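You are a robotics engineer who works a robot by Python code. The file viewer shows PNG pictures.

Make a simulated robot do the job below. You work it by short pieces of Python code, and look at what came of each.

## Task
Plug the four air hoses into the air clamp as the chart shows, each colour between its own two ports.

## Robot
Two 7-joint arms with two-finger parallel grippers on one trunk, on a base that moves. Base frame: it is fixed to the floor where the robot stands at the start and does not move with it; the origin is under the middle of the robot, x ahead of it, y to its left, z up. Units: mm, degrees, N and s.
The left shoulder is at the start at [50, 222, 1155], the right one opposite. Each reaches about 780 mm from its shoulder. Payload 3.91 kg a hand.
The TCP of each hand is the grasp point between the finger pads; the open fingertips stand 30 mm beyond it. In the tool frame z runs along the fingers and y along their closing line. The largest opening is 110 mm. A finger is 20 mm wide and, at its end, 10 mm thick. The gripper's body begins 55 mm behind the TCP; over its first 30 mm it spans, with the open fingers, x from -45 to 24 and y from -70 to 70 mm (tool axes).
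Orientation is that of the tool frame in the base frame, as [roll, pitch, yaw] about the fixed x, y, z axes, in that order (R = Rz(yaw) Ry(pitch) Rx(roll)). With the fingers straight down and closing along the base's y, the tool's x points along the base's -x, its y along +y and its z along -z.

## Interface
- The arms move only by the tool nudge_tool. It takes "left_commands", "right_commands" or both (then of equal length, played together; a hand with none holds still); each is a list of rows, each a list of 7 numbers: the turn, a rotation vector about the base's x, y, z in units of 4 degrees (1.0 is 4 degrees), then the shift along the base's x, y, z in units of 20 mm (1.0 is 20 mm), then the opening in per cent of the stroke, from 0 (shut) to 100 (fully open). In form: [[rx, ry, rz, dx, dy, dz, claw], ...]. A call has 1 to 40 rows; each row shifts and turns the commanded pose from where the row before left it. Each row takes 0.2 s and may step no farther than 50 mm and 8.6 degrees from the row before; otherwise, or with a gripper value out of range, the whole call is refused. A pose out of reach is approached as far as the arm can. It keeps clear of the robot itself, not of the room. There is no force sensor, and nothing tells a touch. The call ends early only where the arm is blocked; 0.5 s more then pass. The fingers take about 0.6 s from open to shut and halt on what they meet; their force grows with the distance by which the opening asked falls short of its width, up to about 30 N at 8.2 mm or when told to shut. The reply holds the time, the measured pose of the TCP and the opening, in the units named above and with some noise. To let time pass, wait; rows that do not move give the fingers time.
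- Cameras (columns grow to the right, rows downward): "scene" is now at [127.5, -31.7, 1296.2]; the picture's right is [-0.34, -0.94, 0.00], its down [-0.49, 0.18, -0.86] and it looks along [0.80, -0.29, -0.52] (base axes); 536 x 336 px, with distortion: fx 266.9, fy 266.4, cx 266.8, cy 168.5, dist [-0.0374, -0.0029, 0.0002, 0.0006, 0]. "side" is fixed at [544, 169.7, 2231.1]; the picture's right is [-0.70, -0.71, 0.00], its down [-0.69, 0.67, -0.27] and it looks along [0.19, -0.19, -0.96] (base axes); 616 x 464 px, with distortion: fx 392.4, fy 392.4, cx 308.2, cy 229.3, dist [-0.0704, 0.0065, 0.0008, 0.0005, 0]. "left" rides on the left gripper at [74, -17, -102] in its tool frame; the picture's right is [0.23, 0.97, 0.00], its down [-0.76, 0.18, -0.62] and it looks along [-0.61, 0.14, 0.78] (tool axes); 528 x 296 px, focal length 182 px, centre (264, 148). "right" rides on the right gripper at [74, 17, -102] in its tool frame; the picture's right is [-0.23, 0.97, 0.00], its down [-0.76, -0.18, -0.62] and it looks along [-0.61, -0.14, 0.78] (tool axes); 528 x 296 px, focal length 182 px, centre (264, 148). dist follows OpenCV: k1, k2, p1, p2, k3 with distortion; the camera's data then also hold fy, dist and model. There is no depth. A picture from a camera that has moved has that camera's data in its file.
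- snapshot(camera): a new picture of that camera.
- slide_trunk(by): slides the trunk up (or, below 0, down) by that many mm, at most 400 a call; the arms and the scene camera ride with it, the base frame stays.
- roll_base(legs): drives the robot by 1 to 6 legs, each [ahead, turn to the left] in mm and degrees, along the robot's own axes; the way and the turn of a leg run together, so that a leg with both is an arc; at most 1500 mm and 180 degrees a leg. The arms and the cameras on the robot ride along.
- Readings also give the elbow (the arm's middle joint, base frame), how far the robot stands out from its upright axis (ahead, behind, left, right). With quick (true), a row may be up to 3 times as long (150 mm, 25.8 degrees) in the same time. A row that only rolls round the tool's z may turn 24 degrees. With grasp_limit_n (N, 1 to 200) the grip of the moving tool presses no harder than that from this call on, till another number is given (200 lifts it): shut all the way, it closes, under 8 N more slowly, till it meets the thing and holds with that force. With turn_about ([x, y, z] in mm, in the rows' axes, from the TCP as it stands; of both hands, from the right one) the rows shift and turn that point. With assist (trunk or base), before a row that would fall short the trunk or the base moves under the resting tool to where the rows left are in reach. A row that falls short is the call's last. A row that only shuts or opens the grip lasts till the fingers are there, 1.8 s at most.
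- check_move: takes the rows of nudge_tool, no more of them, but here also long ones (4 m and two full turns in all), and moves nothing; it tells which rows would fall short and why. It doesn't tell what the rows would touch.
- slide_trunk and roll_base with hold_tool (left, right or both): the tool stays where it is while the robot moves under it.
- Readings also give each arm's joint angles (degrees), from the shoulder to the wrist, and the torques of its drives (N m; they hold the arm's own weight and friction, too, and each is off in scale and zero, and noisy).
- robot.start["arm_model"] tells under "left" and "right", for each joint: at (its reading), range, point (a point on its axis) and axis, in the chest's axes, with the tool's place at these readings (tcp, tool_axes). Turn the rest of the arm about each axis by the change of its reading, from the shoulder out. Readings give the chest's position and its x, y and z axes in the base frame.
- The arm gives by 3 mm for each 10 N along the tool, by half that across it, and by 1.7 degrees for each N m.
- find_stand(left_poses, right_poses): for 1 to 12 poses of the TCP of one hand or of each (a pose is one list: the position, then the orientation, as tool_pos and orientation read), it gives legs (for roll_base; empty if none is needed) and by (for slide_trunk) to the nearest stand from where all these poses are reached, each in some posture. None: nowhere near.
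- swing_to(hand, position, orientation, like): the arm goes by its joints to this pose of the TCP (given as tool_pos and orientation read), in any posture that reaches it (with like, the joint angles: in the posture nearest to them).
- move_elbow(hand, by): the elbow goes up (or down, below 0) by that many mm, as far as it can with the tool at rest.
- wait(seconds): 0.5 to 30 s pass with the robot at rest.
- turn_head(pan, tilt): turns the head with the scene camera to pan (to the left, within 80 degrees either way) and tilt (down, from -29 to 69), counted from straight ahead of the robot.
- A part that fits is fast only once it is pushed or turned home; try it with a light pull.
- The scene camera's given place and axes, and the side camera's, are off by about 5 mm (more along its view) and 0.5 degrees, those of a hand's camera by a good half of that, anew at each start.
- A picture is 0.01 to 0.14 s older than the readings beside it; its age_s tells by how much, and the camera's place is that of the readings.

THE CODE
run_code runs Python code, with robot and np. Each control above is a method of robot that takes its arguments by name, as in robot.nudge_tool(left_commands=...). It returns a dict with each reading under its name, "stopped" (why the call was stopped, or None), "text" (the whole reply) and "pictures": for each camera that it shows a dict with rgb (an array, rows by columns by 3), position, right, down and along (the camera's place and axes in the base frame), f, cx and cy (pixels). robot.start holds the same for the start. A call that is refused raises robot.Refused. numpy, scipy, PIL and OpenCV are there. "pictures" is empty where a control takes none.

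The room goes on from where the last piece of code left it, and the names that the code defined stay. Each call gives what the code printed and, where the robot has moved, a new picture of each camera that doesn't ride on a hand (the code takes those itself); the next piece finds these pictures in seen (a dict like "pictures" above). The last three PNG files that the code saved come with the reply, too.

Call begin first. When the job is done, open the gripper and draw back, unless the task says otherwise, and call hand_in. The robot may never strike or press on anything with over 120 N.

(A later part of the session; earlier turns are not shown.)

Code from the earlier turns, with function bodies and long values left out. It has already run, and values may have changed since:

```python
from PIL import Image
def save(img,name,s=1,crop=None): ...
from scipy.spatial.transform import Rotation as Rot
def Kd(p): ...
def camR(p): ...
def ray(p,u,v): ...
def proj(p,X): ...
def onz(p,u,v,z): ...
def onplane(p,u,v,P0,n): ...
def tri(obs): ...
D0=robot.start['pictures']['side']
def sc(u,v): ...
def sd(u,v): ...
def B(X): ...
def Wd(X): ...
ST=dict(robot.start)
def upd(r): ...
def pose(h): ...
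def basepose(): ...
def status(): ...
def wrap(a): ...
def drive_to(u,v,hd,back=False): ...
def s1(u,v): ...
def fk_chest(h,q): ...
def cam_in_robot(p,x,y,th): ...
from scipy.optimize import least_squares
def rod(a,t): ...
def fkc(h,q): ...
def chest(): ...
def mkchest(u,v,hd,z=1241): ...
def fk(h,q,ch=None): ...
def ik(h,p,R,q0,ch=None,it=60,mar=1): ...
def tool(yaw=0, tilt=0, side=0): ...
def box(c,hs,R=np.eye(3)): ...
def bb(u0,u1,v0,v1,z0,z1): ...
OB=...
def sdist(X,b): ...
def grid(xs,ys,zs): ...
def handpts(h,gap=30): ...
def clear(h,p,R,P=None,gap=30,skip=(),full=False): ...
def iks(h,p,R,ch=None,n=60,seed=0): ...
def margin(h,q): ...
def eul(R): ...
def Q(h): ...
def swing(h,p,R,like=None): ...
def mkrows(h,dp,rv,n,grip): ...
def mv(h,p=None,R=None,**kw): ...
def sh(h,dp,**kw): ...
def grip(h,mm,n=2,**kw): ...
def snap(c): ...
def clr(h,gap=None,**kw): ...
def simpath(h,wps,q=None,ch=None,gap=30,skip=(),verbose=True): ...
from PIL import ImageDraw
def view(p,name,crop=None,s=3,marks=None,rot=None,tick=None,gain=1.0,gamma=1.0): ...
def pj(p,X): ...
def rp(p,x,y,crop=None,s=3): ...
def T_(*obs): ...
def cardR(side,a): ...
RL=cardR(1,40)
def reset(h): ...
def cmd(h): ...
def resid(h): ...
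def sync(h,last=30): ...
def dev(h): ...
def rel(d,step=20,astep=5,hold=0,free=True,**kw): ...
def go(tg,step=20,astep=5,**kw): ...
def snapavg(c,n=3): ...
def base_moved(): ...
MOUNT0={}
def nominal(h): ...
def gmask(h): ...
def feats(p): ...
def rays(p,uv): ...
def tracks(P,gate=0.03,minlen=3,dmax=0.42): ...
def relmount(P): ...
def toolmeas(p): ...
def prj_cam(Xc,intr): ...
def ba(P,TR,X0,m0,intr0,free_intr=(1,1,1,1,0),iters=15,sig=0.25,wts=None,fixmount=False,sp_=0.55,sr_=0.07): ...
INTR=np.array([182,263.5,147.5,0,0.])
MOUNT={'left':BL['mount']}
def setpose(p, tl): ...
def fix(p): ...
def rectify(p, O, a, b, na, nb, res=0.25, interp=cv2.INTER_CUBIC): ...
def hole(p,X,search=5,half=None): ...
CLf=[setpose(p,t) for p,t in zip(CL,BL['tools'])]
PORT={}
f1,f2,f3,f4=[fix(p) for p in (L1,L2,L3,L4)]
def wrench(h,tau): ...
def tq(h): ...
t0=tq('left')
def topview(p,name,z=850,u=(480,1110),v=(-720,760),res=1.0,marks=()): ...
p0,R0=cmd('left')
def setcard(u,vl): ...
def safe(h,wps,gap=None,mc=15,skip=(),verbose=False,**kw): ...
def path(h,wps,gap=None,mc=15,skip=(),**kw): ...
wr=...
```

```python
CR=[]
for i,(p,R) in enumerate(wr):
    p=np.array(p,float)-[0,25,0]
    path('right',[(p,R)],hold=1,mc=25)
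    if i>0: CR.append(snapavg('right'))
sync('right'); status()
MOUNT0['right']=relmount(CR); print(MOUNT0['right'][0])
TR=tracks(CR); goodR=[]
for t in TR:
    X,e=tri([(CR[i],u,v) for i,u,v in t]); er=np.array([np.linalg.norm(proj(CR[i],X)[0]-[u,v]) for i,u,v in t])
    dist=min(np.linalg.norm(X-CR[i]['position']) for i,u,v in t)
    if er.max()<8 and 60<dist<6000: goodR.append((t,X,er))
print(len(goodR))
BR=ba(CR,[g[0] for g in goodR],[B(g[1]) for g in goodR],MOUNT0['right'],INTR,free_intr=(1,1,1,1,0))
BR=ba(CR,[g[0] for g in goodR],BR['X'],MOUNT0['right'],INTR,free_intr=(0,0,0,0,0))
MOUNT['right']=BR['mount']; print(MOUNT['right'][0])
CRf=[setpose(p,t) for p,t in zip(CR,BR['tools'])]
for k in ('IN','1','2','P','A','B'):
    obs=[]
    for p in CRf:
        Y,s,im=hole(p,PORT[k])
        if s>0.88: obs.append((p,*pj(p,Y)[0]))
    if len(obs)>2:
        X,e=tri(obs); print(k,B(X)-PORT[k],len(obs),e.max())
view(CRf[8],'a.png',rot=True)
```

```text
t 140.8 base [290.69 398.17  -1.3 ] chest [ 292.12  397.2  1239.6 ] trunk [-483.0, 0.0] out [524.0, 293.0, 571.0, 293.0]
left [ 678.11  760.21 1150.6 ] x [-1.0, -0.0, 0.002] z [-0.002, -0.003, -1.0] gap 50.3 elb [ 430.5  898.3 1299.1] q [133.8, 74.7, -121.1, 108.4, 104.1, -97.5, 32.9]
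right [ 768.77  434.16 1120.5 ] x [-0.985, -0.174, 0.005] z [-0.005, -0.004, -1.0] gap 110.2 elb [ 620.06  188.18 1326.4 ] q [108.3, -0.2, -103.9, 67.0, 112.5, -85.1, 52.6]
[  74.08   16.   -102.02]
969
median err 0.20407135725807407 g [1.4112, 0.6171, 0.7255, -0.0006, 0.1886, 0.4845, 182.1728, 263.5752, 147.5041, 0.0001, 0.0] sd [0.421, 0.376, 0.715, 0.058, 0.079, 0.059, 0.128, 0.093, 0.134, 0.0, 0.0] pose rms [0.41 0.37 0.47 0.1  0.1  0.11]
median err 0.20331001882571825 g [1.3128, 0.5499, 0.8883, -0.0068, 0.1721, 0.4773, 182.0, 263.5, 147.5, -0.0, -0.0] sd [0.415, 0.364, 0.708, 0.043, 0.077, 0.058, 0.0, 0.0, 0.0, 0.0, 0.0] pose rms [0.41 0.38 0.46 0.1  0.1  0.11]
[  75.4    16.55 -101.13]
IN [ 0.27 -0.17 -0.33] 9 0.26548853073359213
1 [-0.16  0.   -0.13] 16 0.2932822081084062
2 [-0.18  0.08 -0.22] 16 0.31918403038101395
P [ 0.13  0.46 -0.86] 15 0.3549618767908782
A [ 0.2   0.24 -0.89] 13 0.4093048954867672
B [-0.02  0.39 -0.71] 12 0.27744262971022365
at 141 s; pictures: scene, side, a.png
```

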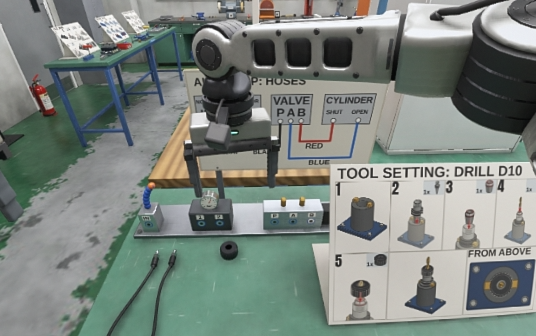

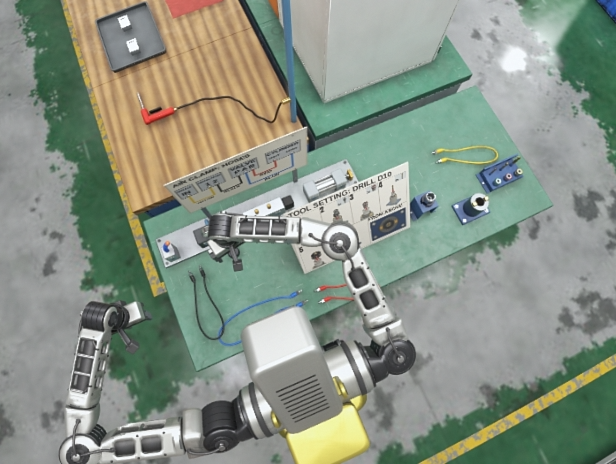

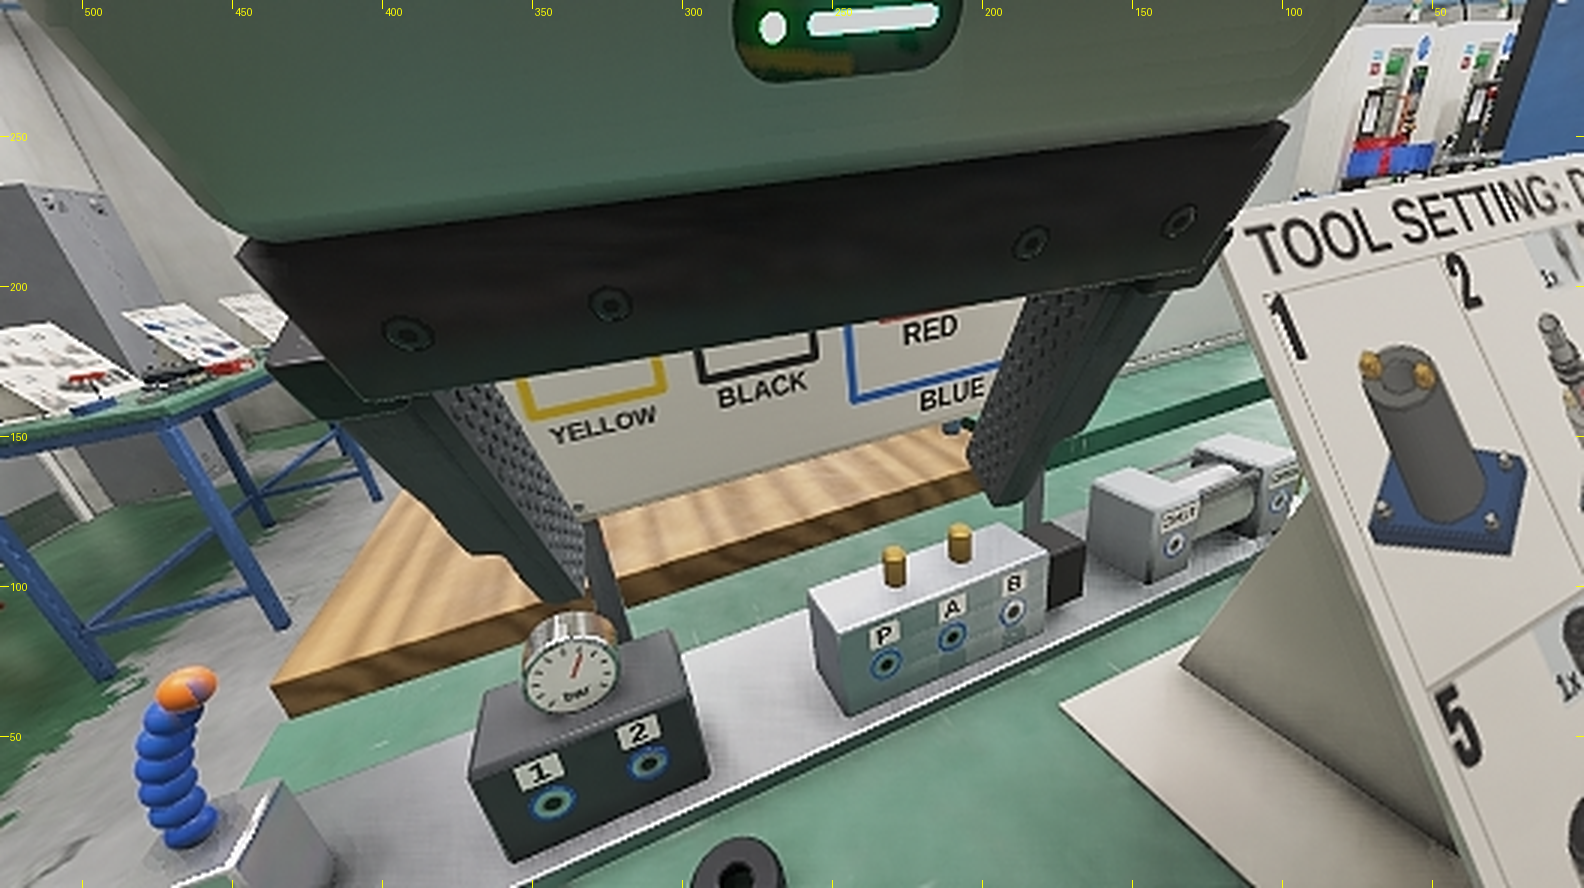

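```python
ims=[topview(p,None,z=857.5,u=(760,850),v=(585,665),res=0.2) for p in (f2,CLf[2],CLf[3],CLf[4],CLf[10],CRf[3],CRf[4],CRf[14])]
save(np.vstack([np.hstack([np.array(i) for i in ims[:4]]),np.hstack([np.array(i) for i in ims[4:]])]),'a.png')
```

```text
at 141 s; pictures: a.png
```

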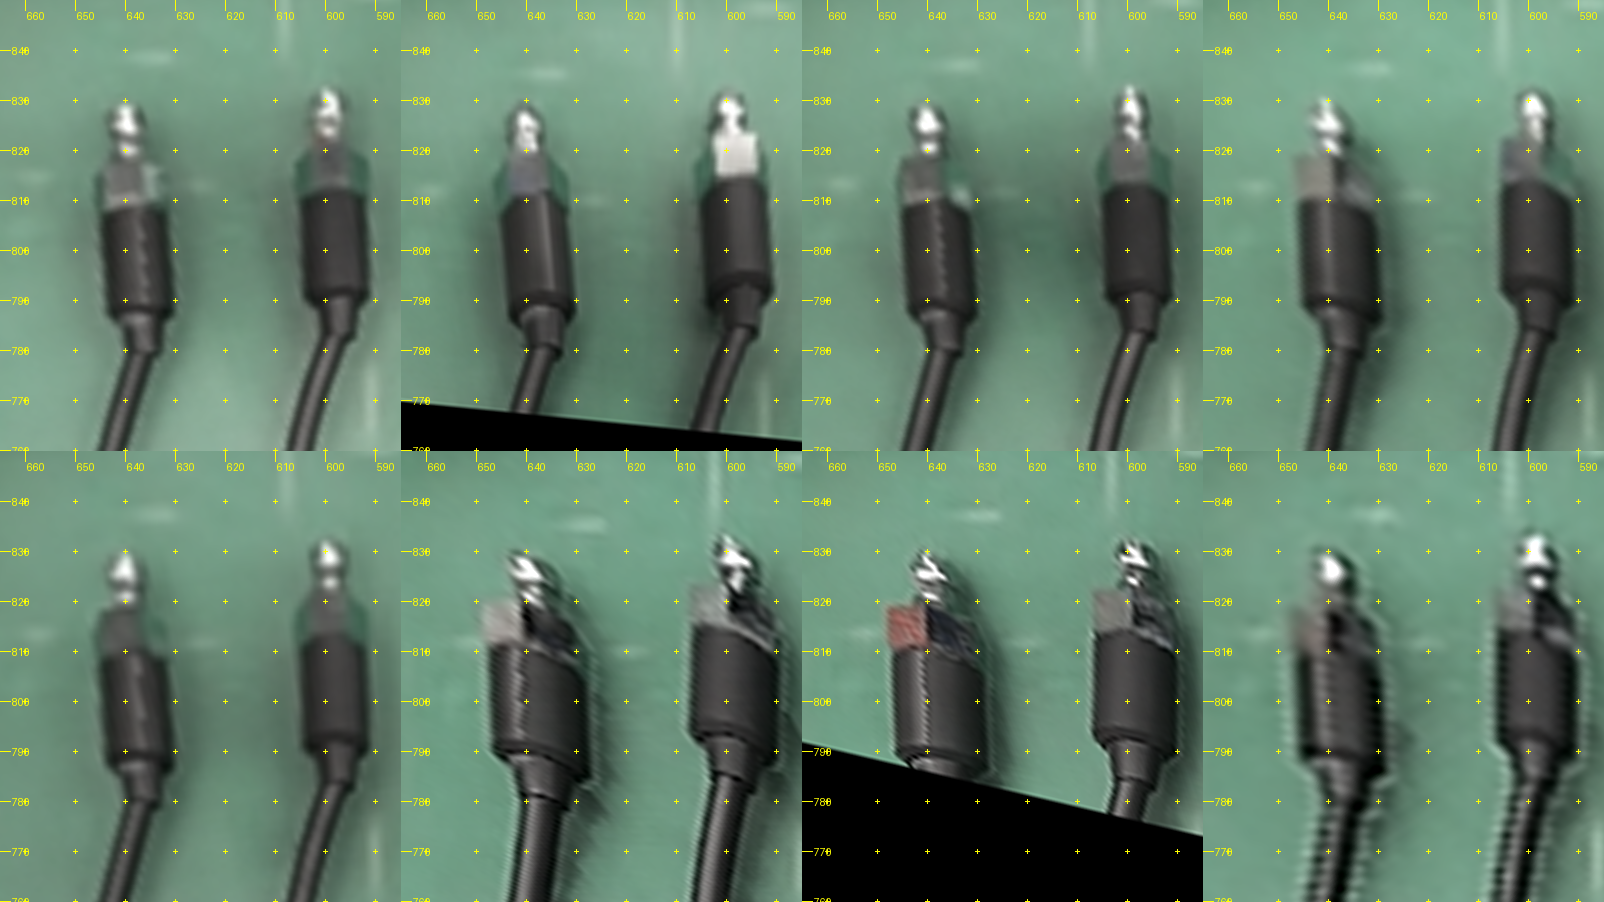

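```python
path('right',[([700,300,1220],tool(0,0))])
GD=32.; GZ=881.5
def gpose(tip,yaw,tilt=0,gd=GD):
    d=np.array([np.cos(np.radians(yaw)),np.sin(np.radians(yaw)),0]); R=tool(yaw,tilt)
    c=np.array([tip[0],tip[1],856.5])-gd*d
    return c-R[:,2]*(25.-10*abs(np.sin(np.radians(tilt)))),R
pg,Rg=gpose([832,599.8],2.6)
grip('left',34)
path('left',[([760,640,1050],Rg),(pg+[0,0,80],Rg),(pg+[0,0,25],Rg)],hold=1)
sync('left',8); print(dev('left'))
p=fix(snapavg('left')); print(p['tl'][0],pg)
def toolmarks(p,gap):
    tp,tR=p['tl']; return [(np.array([[-10,s*gap/2,30],[10,s*gap/2,30],[10,s*(gap/2+10),30],[-10,s*(gap/2+10),30],[-10,s*gap/2,30]])@tR.T+tp) for s in(-1,1)]
view(p,'a.png',(180,40,350,200),s=6,rot=True,marks=[pj(p,m) for m in toolmarks(p,p['gap'])])
topview(p,'b.png',z=856.5,u=(760,850),v=(560,660),res=0.1,marks=toolmarks(p,p['gap']))
status()
```

```text
[-0.54 -1.31 -0.24  0.11  0.04  0.07]
[799.17 596.24 906.84] [800.03 598.35 881.5 ]
t 149.2 base [290.69 398.17  -1.3 ] chest [ 291.92  397.44 1240.4 ] trunk [-483.0, 0.0] out [553.0, 293.0, 443.0, 408.0]
left [799.43 596.42 906.6 ] x [-0.999, -0.047, 0.002] z [-0.002, 0.002, -1.0] gap 34.4 elb [ 613.11  759.63 1240.2 ] q [92.9, 32.6, -123.8, 79.6, 99.2, -59.1, 47.8]
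right [ 701.08  299.29 1219.9 ] x [-1.0, -0.007, -0.003] z [0.003, 0.002, -1.0] gap 110.2 elb [ 560.15   48.08 1386.4 ] q [123.3, 28.0, -100.7, 96.4, 119.4, -92.4, 64.5]
at 149 s; pictures: scene, side, a.png, b.png
```

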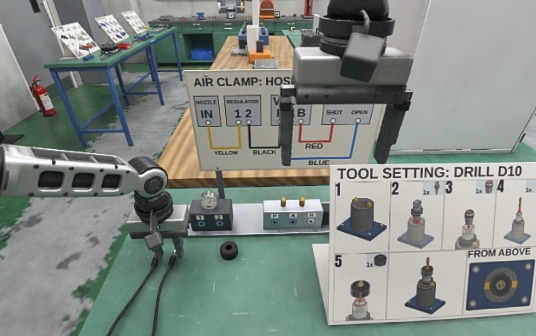

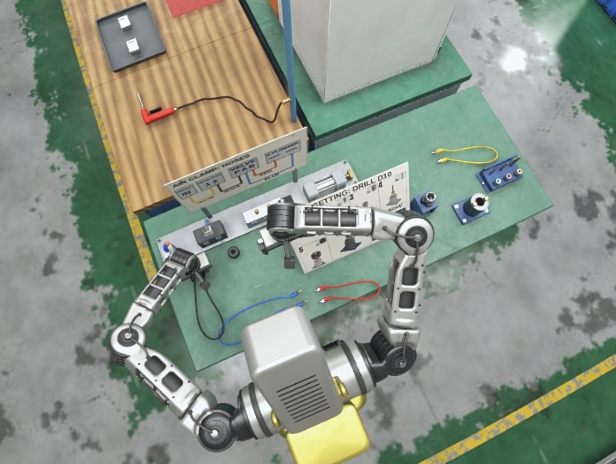

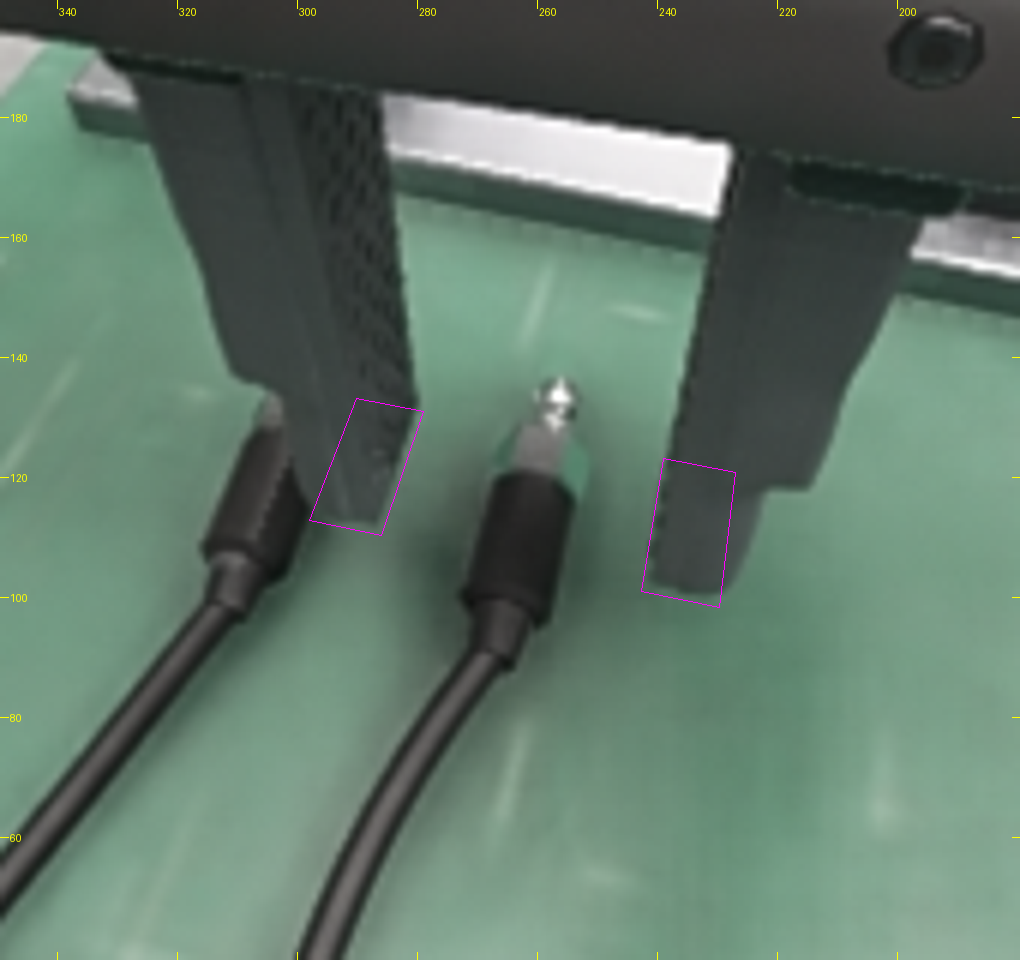

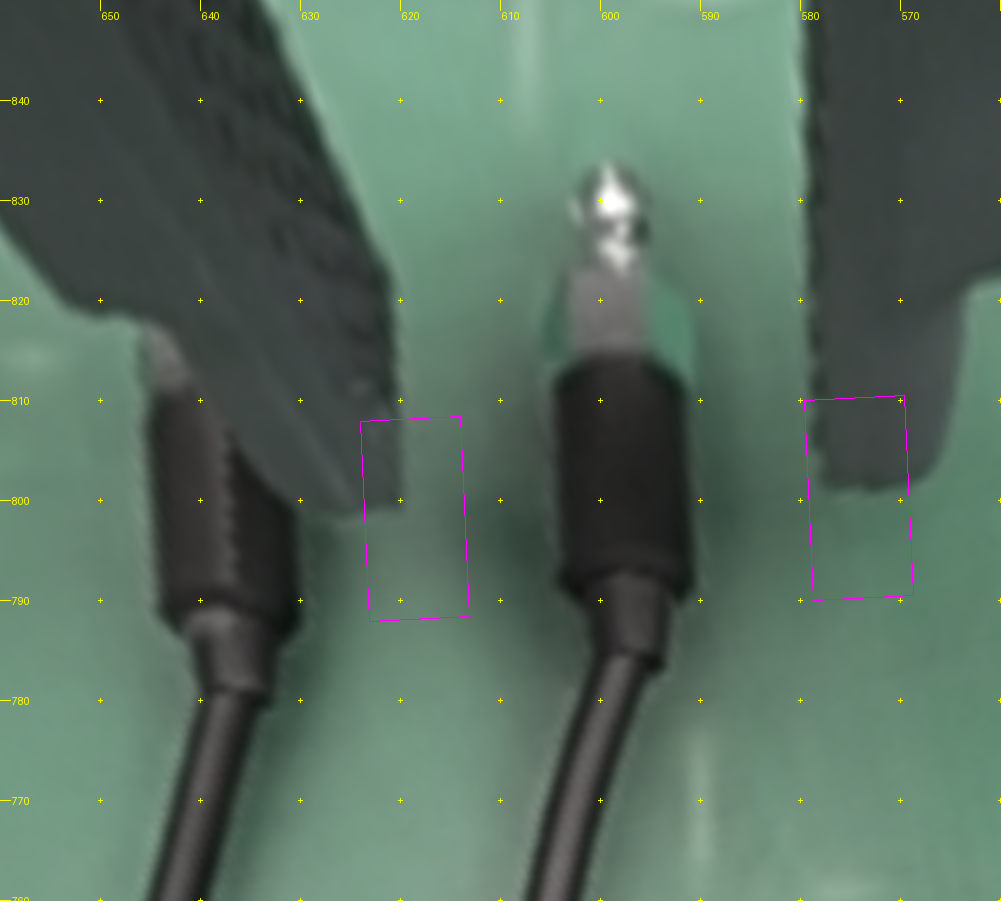

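```python
sh('left',[1.5,1.5,-15],step=8); sh('left',[0,0,-10.2],step=4,hold=1,free=False)
pa=fix(snapavg('left')); print(pa['tl'][0],dev('left'),tq('left'))
print(grip('left',0,n=5,grasp_limit_n=200)); pb=fix(snapavg('left')); print(pb['tl'][0],dev('left'),tq('left'))
sh('left',[0,0,36],step=6,hold=1); pc=fix(snapavg('left')); print(pc['tl'][0],ST['left_finger_gap'])
ims=[np.array(view(p,None,(225,85,300,180),s=7,rot=True)) for p in (pa,pb,pc)]
save(np.hstack(ims),'a.png')
```

```text
[799.98 597.93 880.98] [-0.88 -1.32 -0.94  0.11  0.04  0.07] [12.92 -0.1   4.26 -1.09 -0.07  0.11 -0.04]
12.6
[800.05 597.89 880.93] [-0.79 -1.28 -0.94  0.11  0.04  0.07] [12.55  0.19  4.16 -0.82  0.01  0.02 -0.03]
[800.75 597.74 918.29] 12.6
at 154 s; pictures: scene, side, a.png
```

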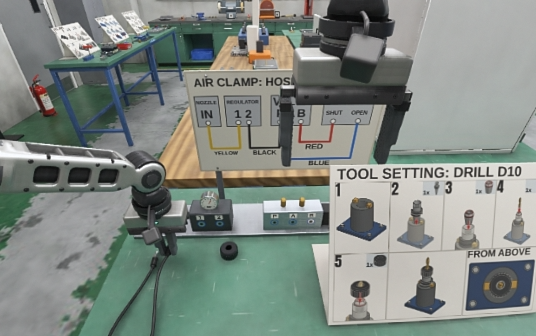

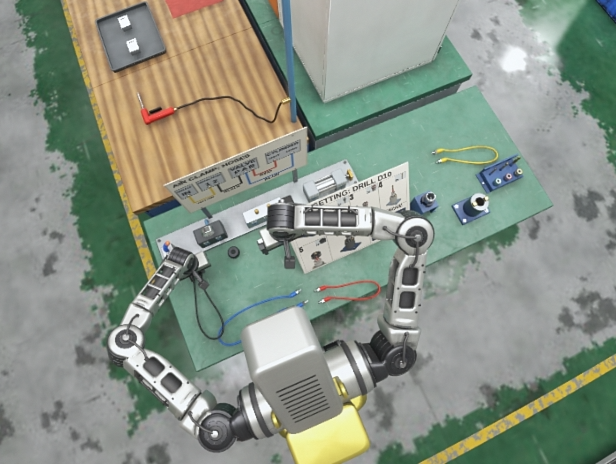

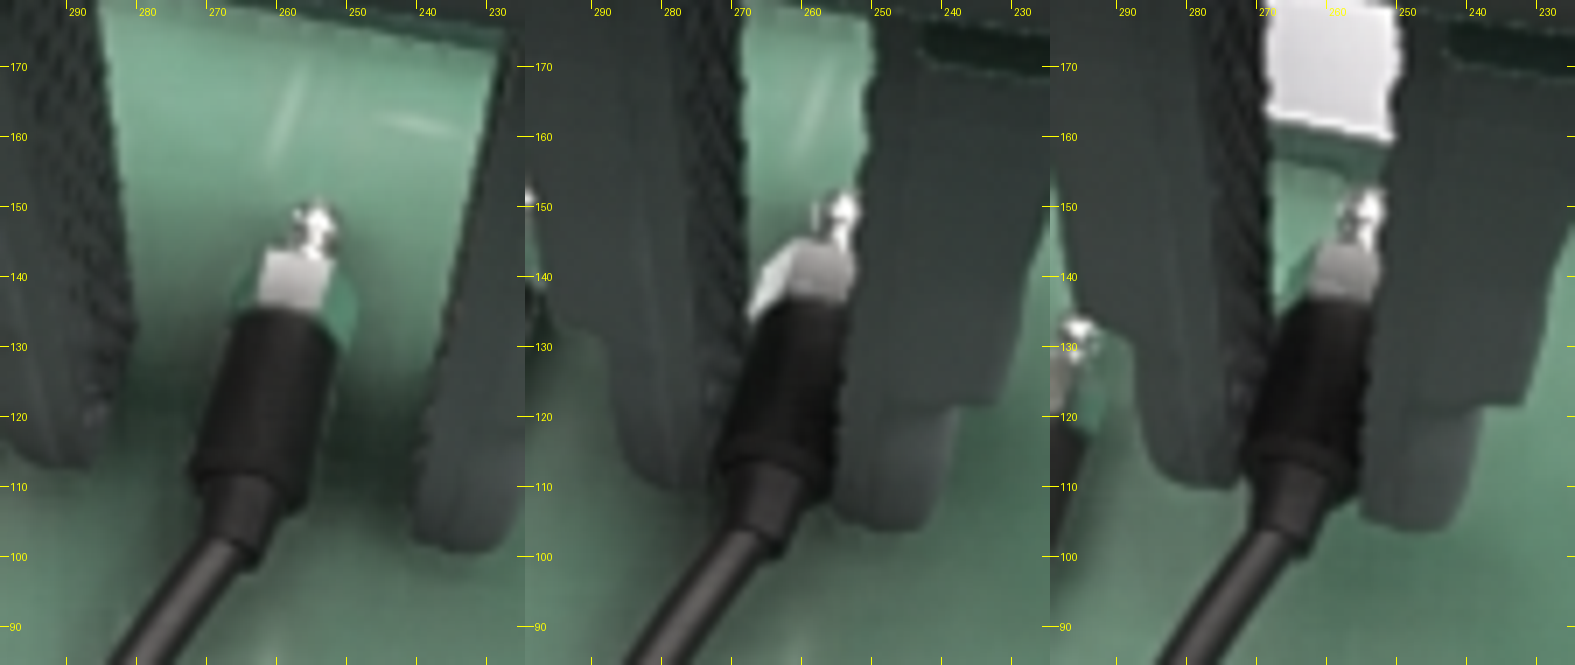

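```python
def armpts(h,p,R,P,gap):
    parts=[(X@R.T+p,r) for k,(X,r) in handpts(h,gap).items()]+[(np.linspace(P[3],P[5],12),42),(np.linspace(P[1],P[3],8),50)]
    return np.vstack([x for x,r in parts]),np.concatenate([np.full(len(x),r) for x,r in parts])
def armdist(ql=None,qr=None):
    o=[]
    for h,q in(('left',ql),('right',qr)):
        p,R,P,A=fk(h,Q(h) if q is None else q); o.append(armpts(h,p,R,P,ST[h+'_finger_gap']))
    D=np.linalg.norm(o[0][0][:,None]-o[1][0][None],axis=2)-o[0][1][:,None]-o[1][1][None]; return D.min()
path('left',[([800,598,950],None),([760,585,975],tool(0,0))],step=10)
wr=[([690,400,1120],tool(45,-25)),([760,505,965],tool(85,-60))]
o=simpath('right',wr,gap=110); print([armdist(qr=x[3]) for x in o])
```

```text
right [ 690.  400. 1120.] ok True margin 26.1 (74.7, 'finger', 'card') [ 111.24   24.67 -102.11  115.8    87.79  -61.23   47.55]
right [760. 505. 965.] ok True margin 28.6 (15.6, 'fore', 'card') [ 65.58  16.86 -89.89  78.6  112.82 -28.13 -52.75]
[np.float64(84.11260808322064), np.float64(33.03111404520719)]
at 157 s; pictures: scene, side
```

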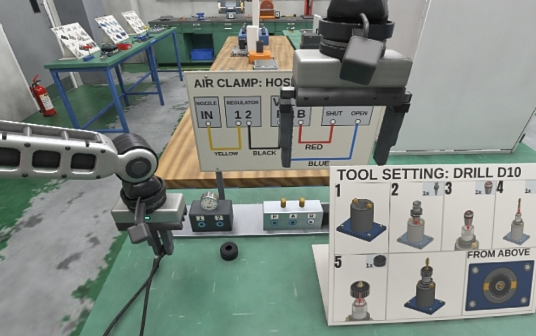

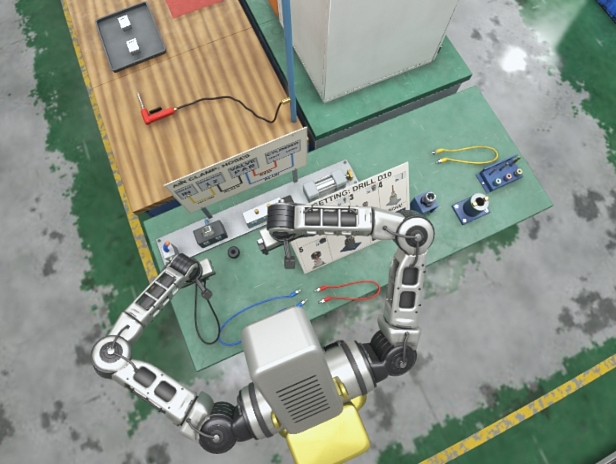

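```python
path('right',[([690,400,1120],tool(45,-25)),([720,470,1020],tool(65,-50)),([748,515,965],tool(72,-60))],hold=1,mc=25)
print(armdist(),clr('right'))
upd(robot.wait(seconds=0.5))
pl=fix(snapavg('left')); pr=fix(snapavg('right'))
view(pr,'a.png',rot=True)
def sideview(pr,tl,name,res=0.1,y=0):
    tp,tR=tl
    im=rectify(pr,tp+tR@[0,y,15],-tR[:,0],tR[:,2],50,30,res); im=Image.fromarray(im); d=ImageDraw.Draw(im)
    for a in range(-40,50,10):
        d.text(((a+50)/res,2),str(-a),fill=(255,255,0))
        for b in range(-10,45,10):
            x,yy=(a+50)/res,(b+15)/res; d.line([x-2,yy,x+2,yy],fill=(255,255,0)); d.line([x,yy-2,x,yy+2],fill=(255,255,0))
    for b in range(-10,45,10): d.text((2,(b+15)/res-5),str(b),fill=(255,255,0))
    if name: im.save(name)
    return im
sideview(pr,pl['tl'],'b.png'); print(pl['tl'][0],B(pr['position']))
view(pl,'c.png',(225,85,300,180),s=8,rot=True)
```

```text
20.6453536438011 [(54.5, 'fore', 'card'), (58.8, 'wrist', 'card'), (64.8, 'finger', 'reg'), (71.0, 'finger', 'nut'), (74.0, 'finger', 'gauge')]
[760.32 584.46 974.22] [695.02 401.18 951.64]
at 164 s; pictures: scene, side, a.png, b.png, c.png
```

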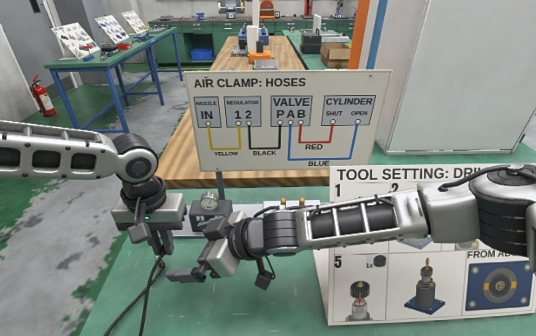

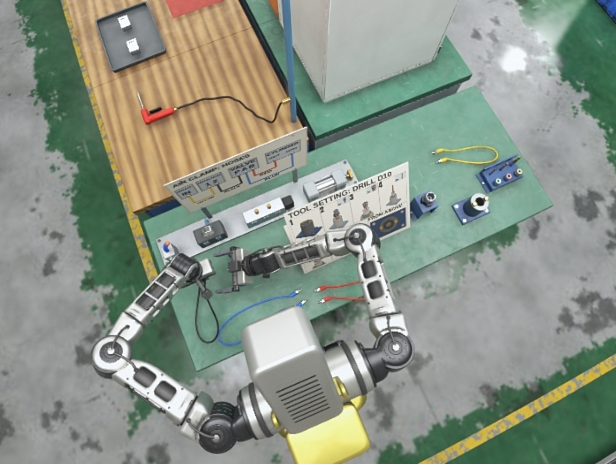

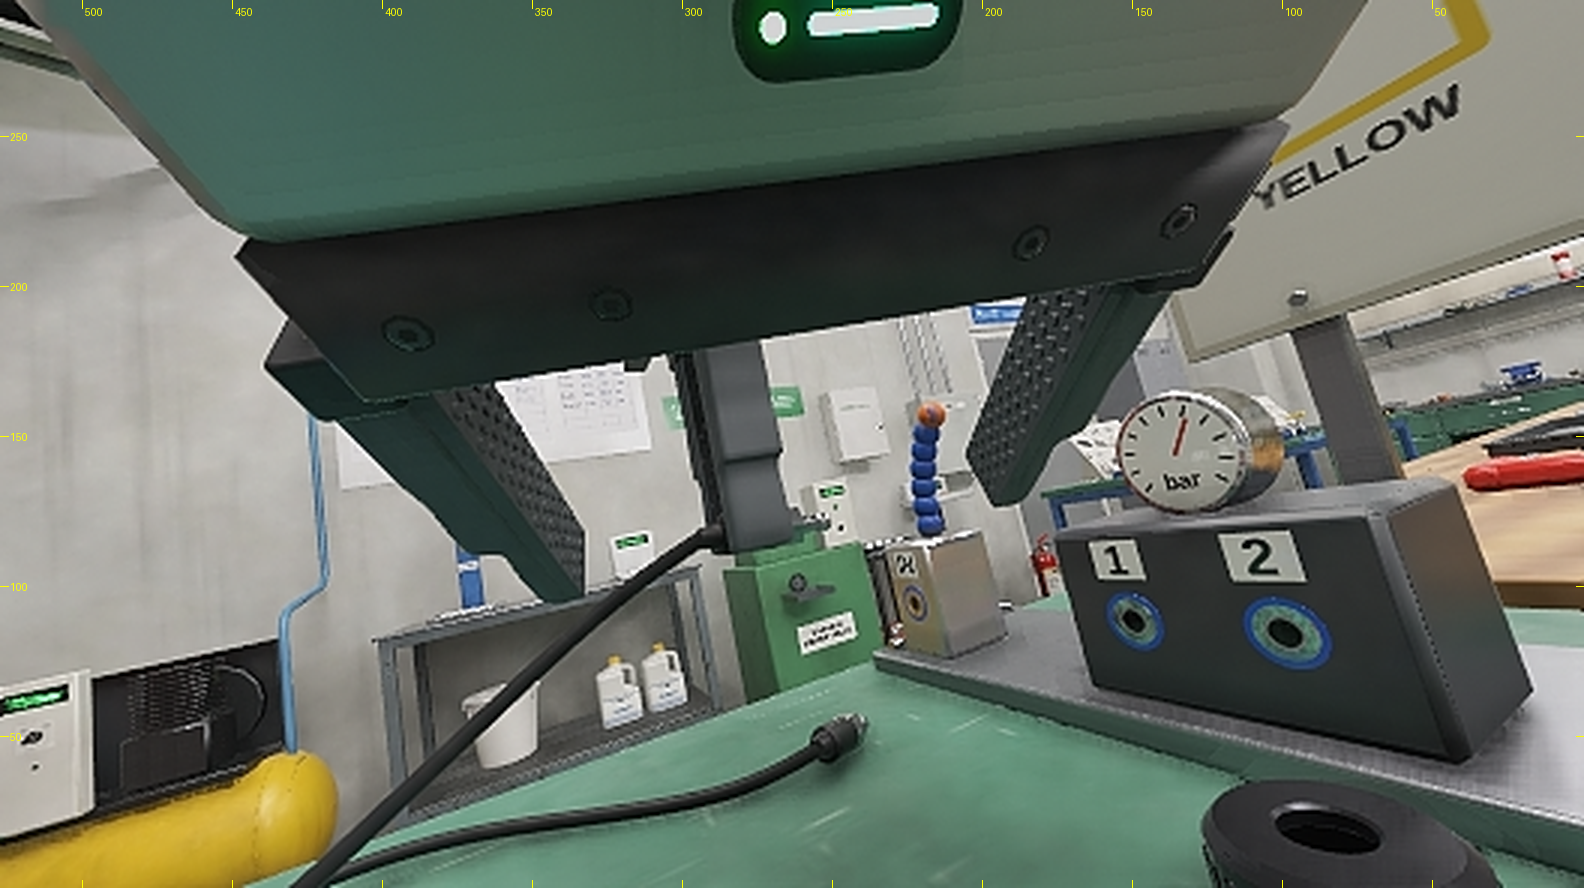

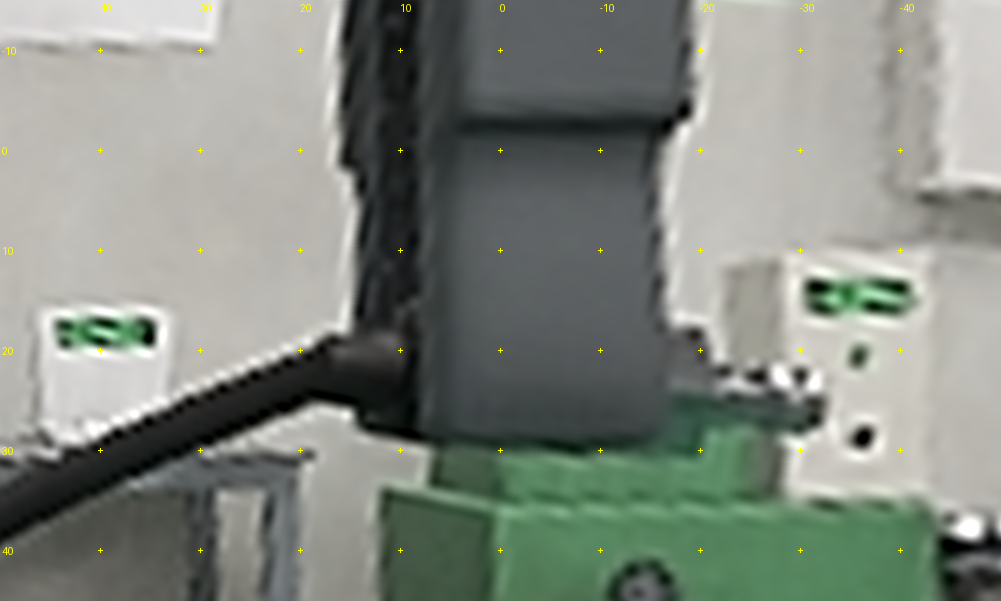

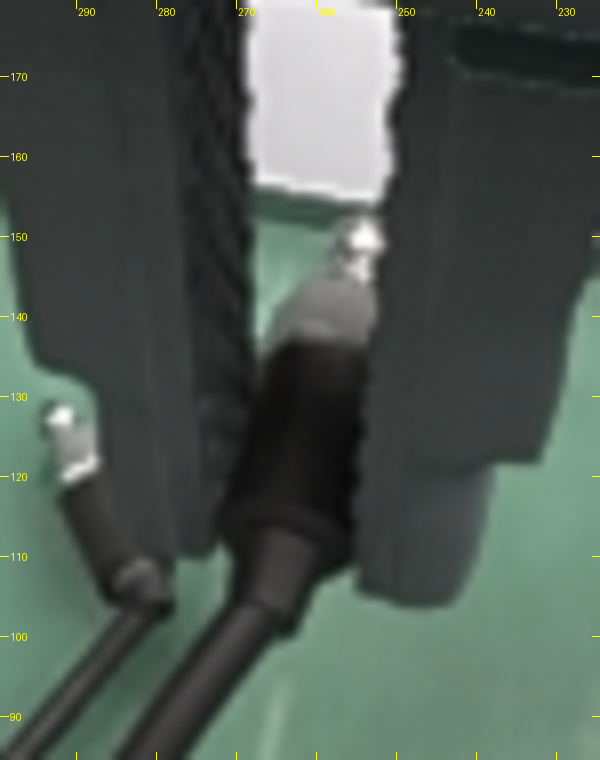

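```python
ims=[];SV=[]
for P_,yw in (([760,580,992],-18),([752,572,1000],-10)):
    path('left',[(P_,tool(yw,0))],step=10,hold=2); print(armdist())
    pl=fix(snapavg('left')); pr=fix(snapavg('right',4)); SV.append((pl,pr))
    ims.append(np.array(sideview(pr,pl['tl'],None)))
save(np.vstack(ims),'a.png')
view(pl,'b.png',(225,85,300,180),s=8,rot=True)
```

```text
22.878206515479867
23.230623874467177
at 167 s; pictures: scene, side, a.png, b.png
```

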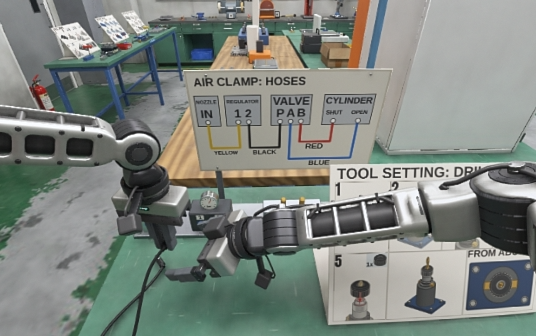

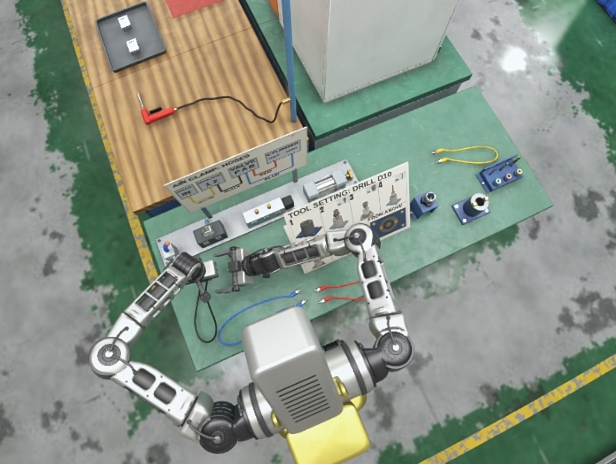

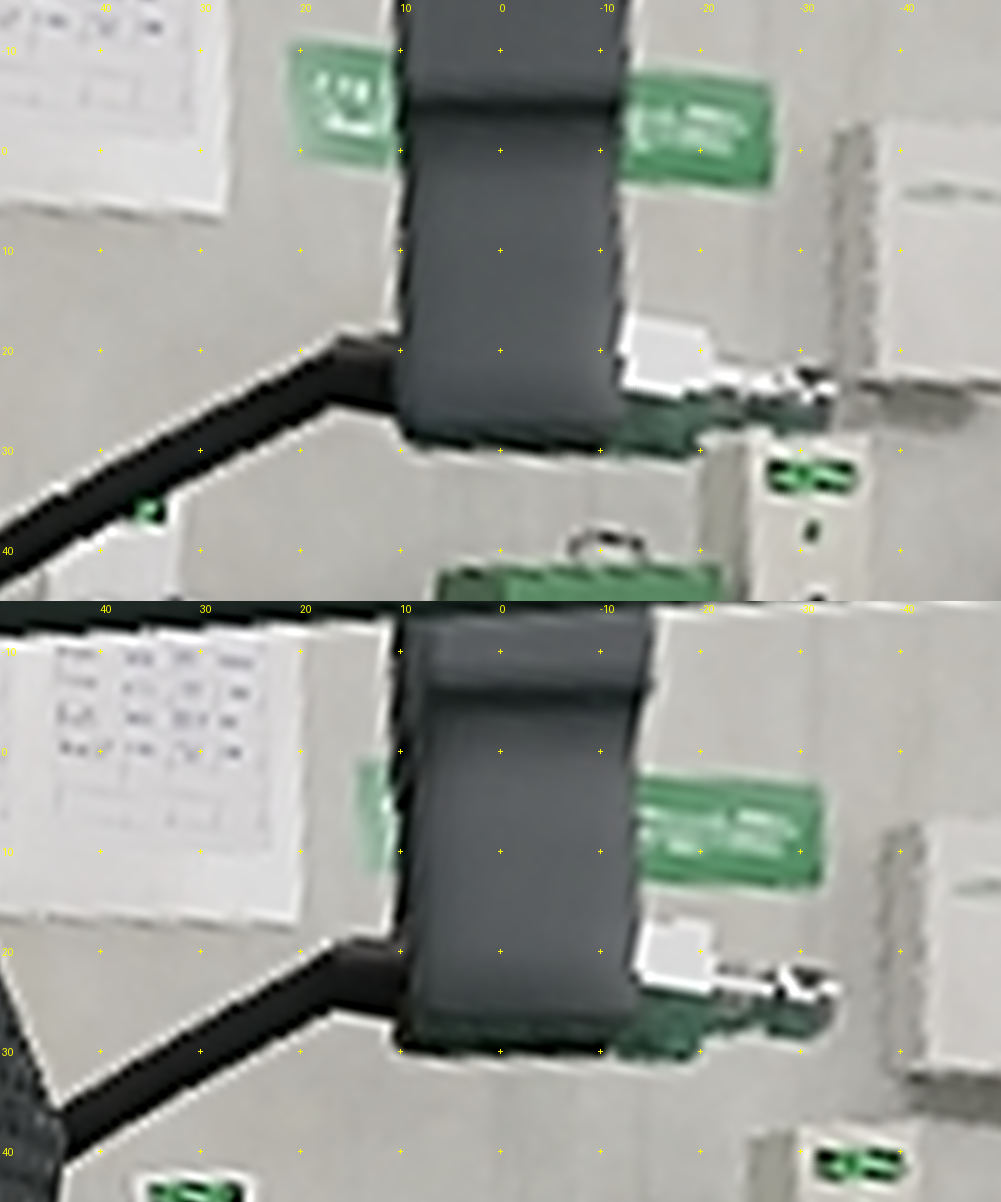

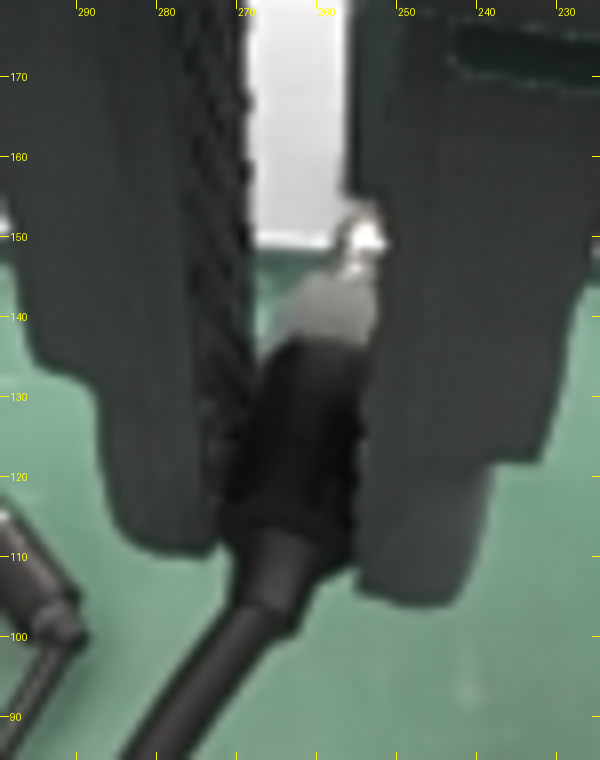

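```python
path('right',[([720,450,1030],tool(65,-50)),([680,330,1150],tool(35,-20)),([620,150,1250],tool(0,0))],mc=25)
FY=0.21; FD=np.array([np.cos(np.radians(FY)),np.sin(np.radians(FY)),0])
PORT['P']=np.array([882.25,359.7,891.6]);PORT['A']=np.array([882.45,314.7,891.6]);PORT['B']=np.array([882.55,269.7,891.6])
HELD={'left':dict(tip=np.array([-32.7,0,25.2]),pitch=3.4)}
def ipose(h,port,so,dv=0,dz=0):
    R=tool(FY,-HELD[h]['pitch']); return PORT[port]-so*FD+[0,dv,dz]-R@HELD[h]['tip'],R
path('left',[([770,560,950],tool(0,-3)),([780,460,940],None)],step=10)
s1_=snapavg('scene')
path('left',[([790,380,935],None),ipose('left','P',30,0,5),ipose('left','P',15,-3)],step=10,mc=10,hold=1)
p=fix(snapavg('left')); print(clr('left'))
view(p,'a.png',(130,60,400,200),s=6,rot=True,marks=[pj(p,PORT[k]) for k in PORT]+[pj(p,p['tl'][0]+p['tl'][1]@HELD['left']['tip'])])
```

```text
[(28.2, 'body', 'sil'), (33.4, 'finger', 'bench'), (37.6, 'finger', 'valve'), (39.2, 'body', 'card'), (41.1, 'wrist', 'card')]
at 182 s; pictures: scene, side, a.png
```

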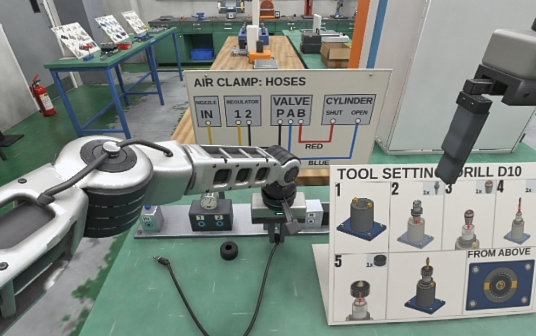

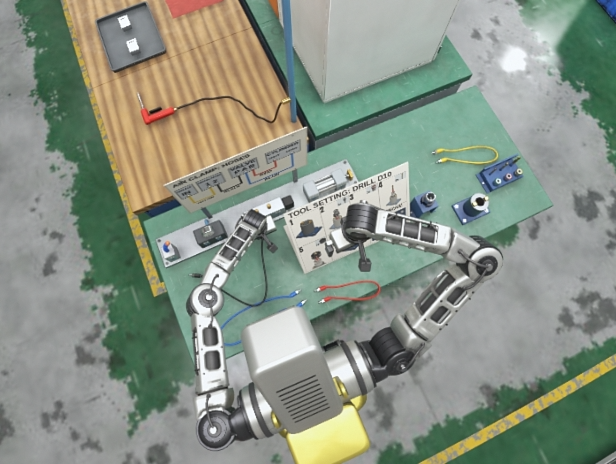

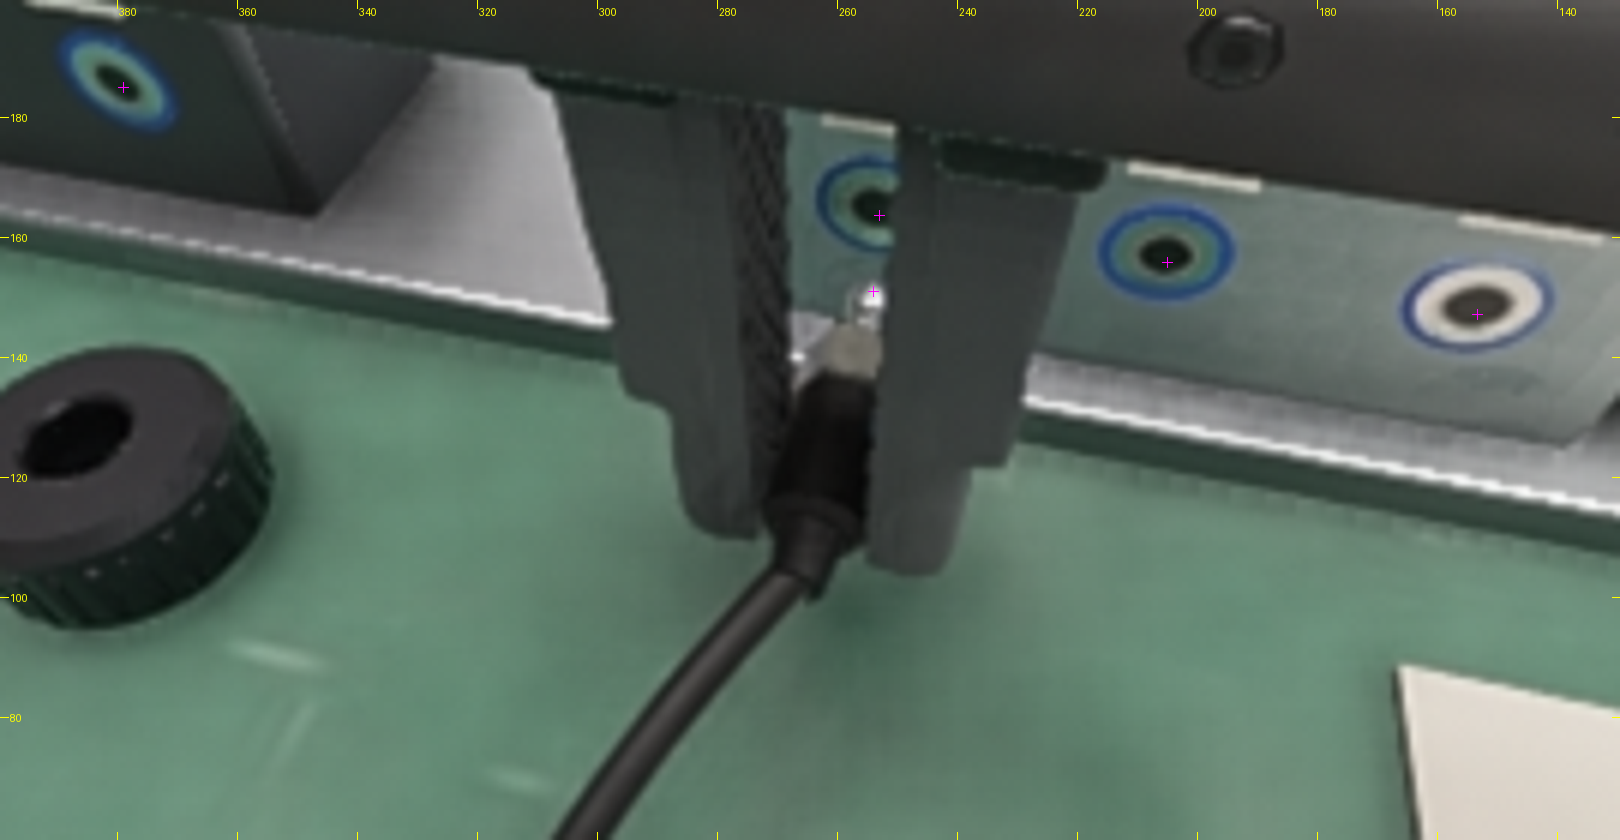

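```python
def portpos(v): return np.array([881.55+(540-v)*0.0036,v,891.9])
for k,v in {'IN':670.0,'1':539.85,'2':494.85,'P':359.75,'A':314.75,'B':269.75}.items(): PORT[k]=portpos(v)
def refine(p,names=None,thr=0.88,verbose=True):
    obs=[]
    for k in (names or PORT):
        uv=pj(p,PORT[k])[0]
        if not(8<uv[0]<520 and 8<uv[1]<200): continue
        Y,s,im=hole(p,PORT[k],search=4)
        if s>thr: obs.append((k,pj(p,Y)[0],s))
    tp,tR=toolmeas(p['raw'])
    def mk(x): return setpose(p,(tp+x[:3],Rot.from_rotvec(np.radians(x[3:])).as_matrix()@tR))
    def f(x):
        q=mk(x); return np.r_[np.concatenate([(pj(q,PORT[k])[0]-uv)/0.2 for k,uv,s in obs]) if obs else [],x[:3]/0.7,x[3:]/0.1]
    r=least_squares(f,np.zeros(6),loss='soft_l1',f_scale=2.,diff_step=None,x_scale=[1,1,1,.1,.1,.1])
    if verbose: print('holes',[(k,round(float(s),2)) for k,uv,s in obs],'corr',r.x,'res px',r.fun[:-6]*0.2)
    return mk(r.x)
def tipoff(p,port):
    h=p['cam']; tp,tR=p['tl']; d=tp+tR@HELD[h]['tip']-PORT[port]
    ax=tR@np.array([-np.cos(np.radians(HELD[h]['pitch'])),0,np.sin(np.radians(HELD[h]['pitch']))])
    return np.array([d@FD,d@np.cross([0,0,1],FD),d[2]]),np.degrees([np.arctan2(ax[1],ax[0])-np.radians(FY),np.arcsin(ax[2])])
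q=refine(p); print(tipoff(p,'P'),tipoff(q,'P'))
for d in ([0,0,6],[-10,-5,0],[10,5,-6]):
    sh('left',d,step=5,hold=1); p=fix(snapavg('left')); q=refine(p); print(tipoff(p,'P')[0],tipoff(q,'P'),q['tl'][0]-cmd('left')[0])
```

```text
holes [('1', 0.99), ('2', 0.98), ('A', 0.95), ('B', 0.97)] corr [-0.16 -0.54 -0.93  0.01  0.02 -0.06] res px [-0.03  0.02 -0.01  0.02 -0.   -0.06  0.01 -0.02]
(array([-16.06,  -2.23,  -0.97]), array([-0.11,  0.22])) (array([-16.23,  -2.81,  -1.91]), array([-0.17,  0.2 ]))
holes [('1', 0.98), ('P', 0.91), ('2', 0.98), ('A', 0.96), ('B', 0.97)] corr [ 0.79  0.32 -1.42 -0.01  0.01  0.01] res px [-0.04 -0.02 -0.16 -0.02  0.02 -0.    0.09  0.01  0.09  0.02]
[-16.57  -3.43   4.54] (array([-15.78,  -3.1 ,   3.12]), array([-0.08,  0.05])) [-0.84  0.02 -2.61]
holes [('1', 0.98), ('P', 0.94), ('2', 0.98), ('A', 0.95), ('B', 0.97)] corr [ 0.35  0.02 -0.67 -0.02  0.01 -0.01] res px [-0.04 -0.02 -0.04 -0.01  0.    0.01  0.03 -0.01  0.03  0.01]
[-25.7   -9.69   5.4 ] (array([-25.35,  -9.68,   4.73]), array([-0.13,  0.18])) [-0.43 -1.55 -1.08]
holes [('1', 0.98), ('2', 0.98), ('A', 0.95), ('B', 0.97)] corr [ 0.03 -0.65 -0.65 -0.03  0.01 -0.01] res px [-0.03 -0.02  0.   -0.   -0.05 -0.06  0.03  0.04]
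[-16.11  -2.87  -0.24] (array([-16.09,  -3.54,  -0.9 ]), array([-0.2 ,  0.07])) [-1.16 -0.32 -0.64]
at 185 s; pictures: scene, side
```

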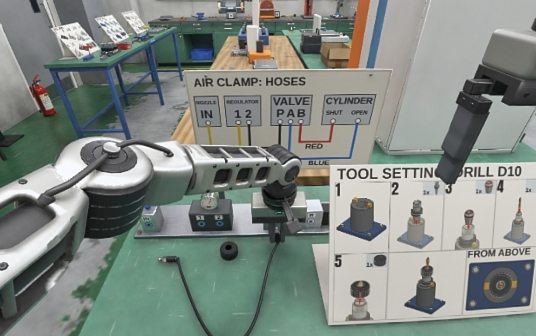

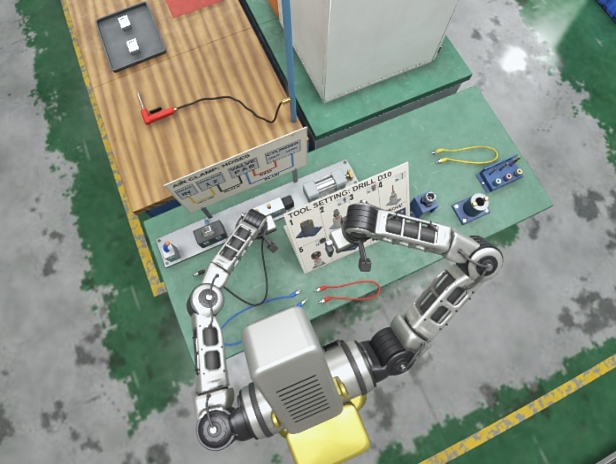

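```python
def look(h,port,verbose=False,**kw):
    p=refine(fix(snapavg(h,2)),verbose=verbose,**kw); o,a=tipoff(p,port); return p,o,a
def servo(h,port,so,tol=0.3,n=6,tgt=(0,0)):
    for i in range(n):
        p,o,a=look(h,port); e=np.array([-so,*tgt])-o; print('off',o,'ang',a)
        if abs(e[1])<tol and abs(e[2])<tol and abs(e[0])<1: break
        sh(h,e*(1 if np.linalg.norm(e)>2 else 0.7),step=3,hold=1,free=False)
    return p
p=servo('left','P',10); p=servo('left','P',3)
view(p,'a.png',(225,95,300,185),s=10,rot=True,marks=[pj(p,PORT['P']),pj(p,p['tl'][0]+p['tl'][1]@HELD['left']['tip'])])
```

```text
off [-16.09  -3.55  -0.9 ] ang [-0.2   0.07]
off [-9.44  0.11 -0.51] ang [-0.15 -0.  ]
off [-9.32  0.03 -0.23] ang [-0.15  0.02]
off [-9.32  0.03 -0.23] ang [-0.15  0.02]
off [-3.75  0.8   0.24] ang [-0.12  0.04]
off [-2.78 -0.34 -0.26] ang [-0.15  0.04]
off [-2.87  0.04  0.02] ang [-0.17  0.08]
at 188 s; pictures: scene, side, a.png
```

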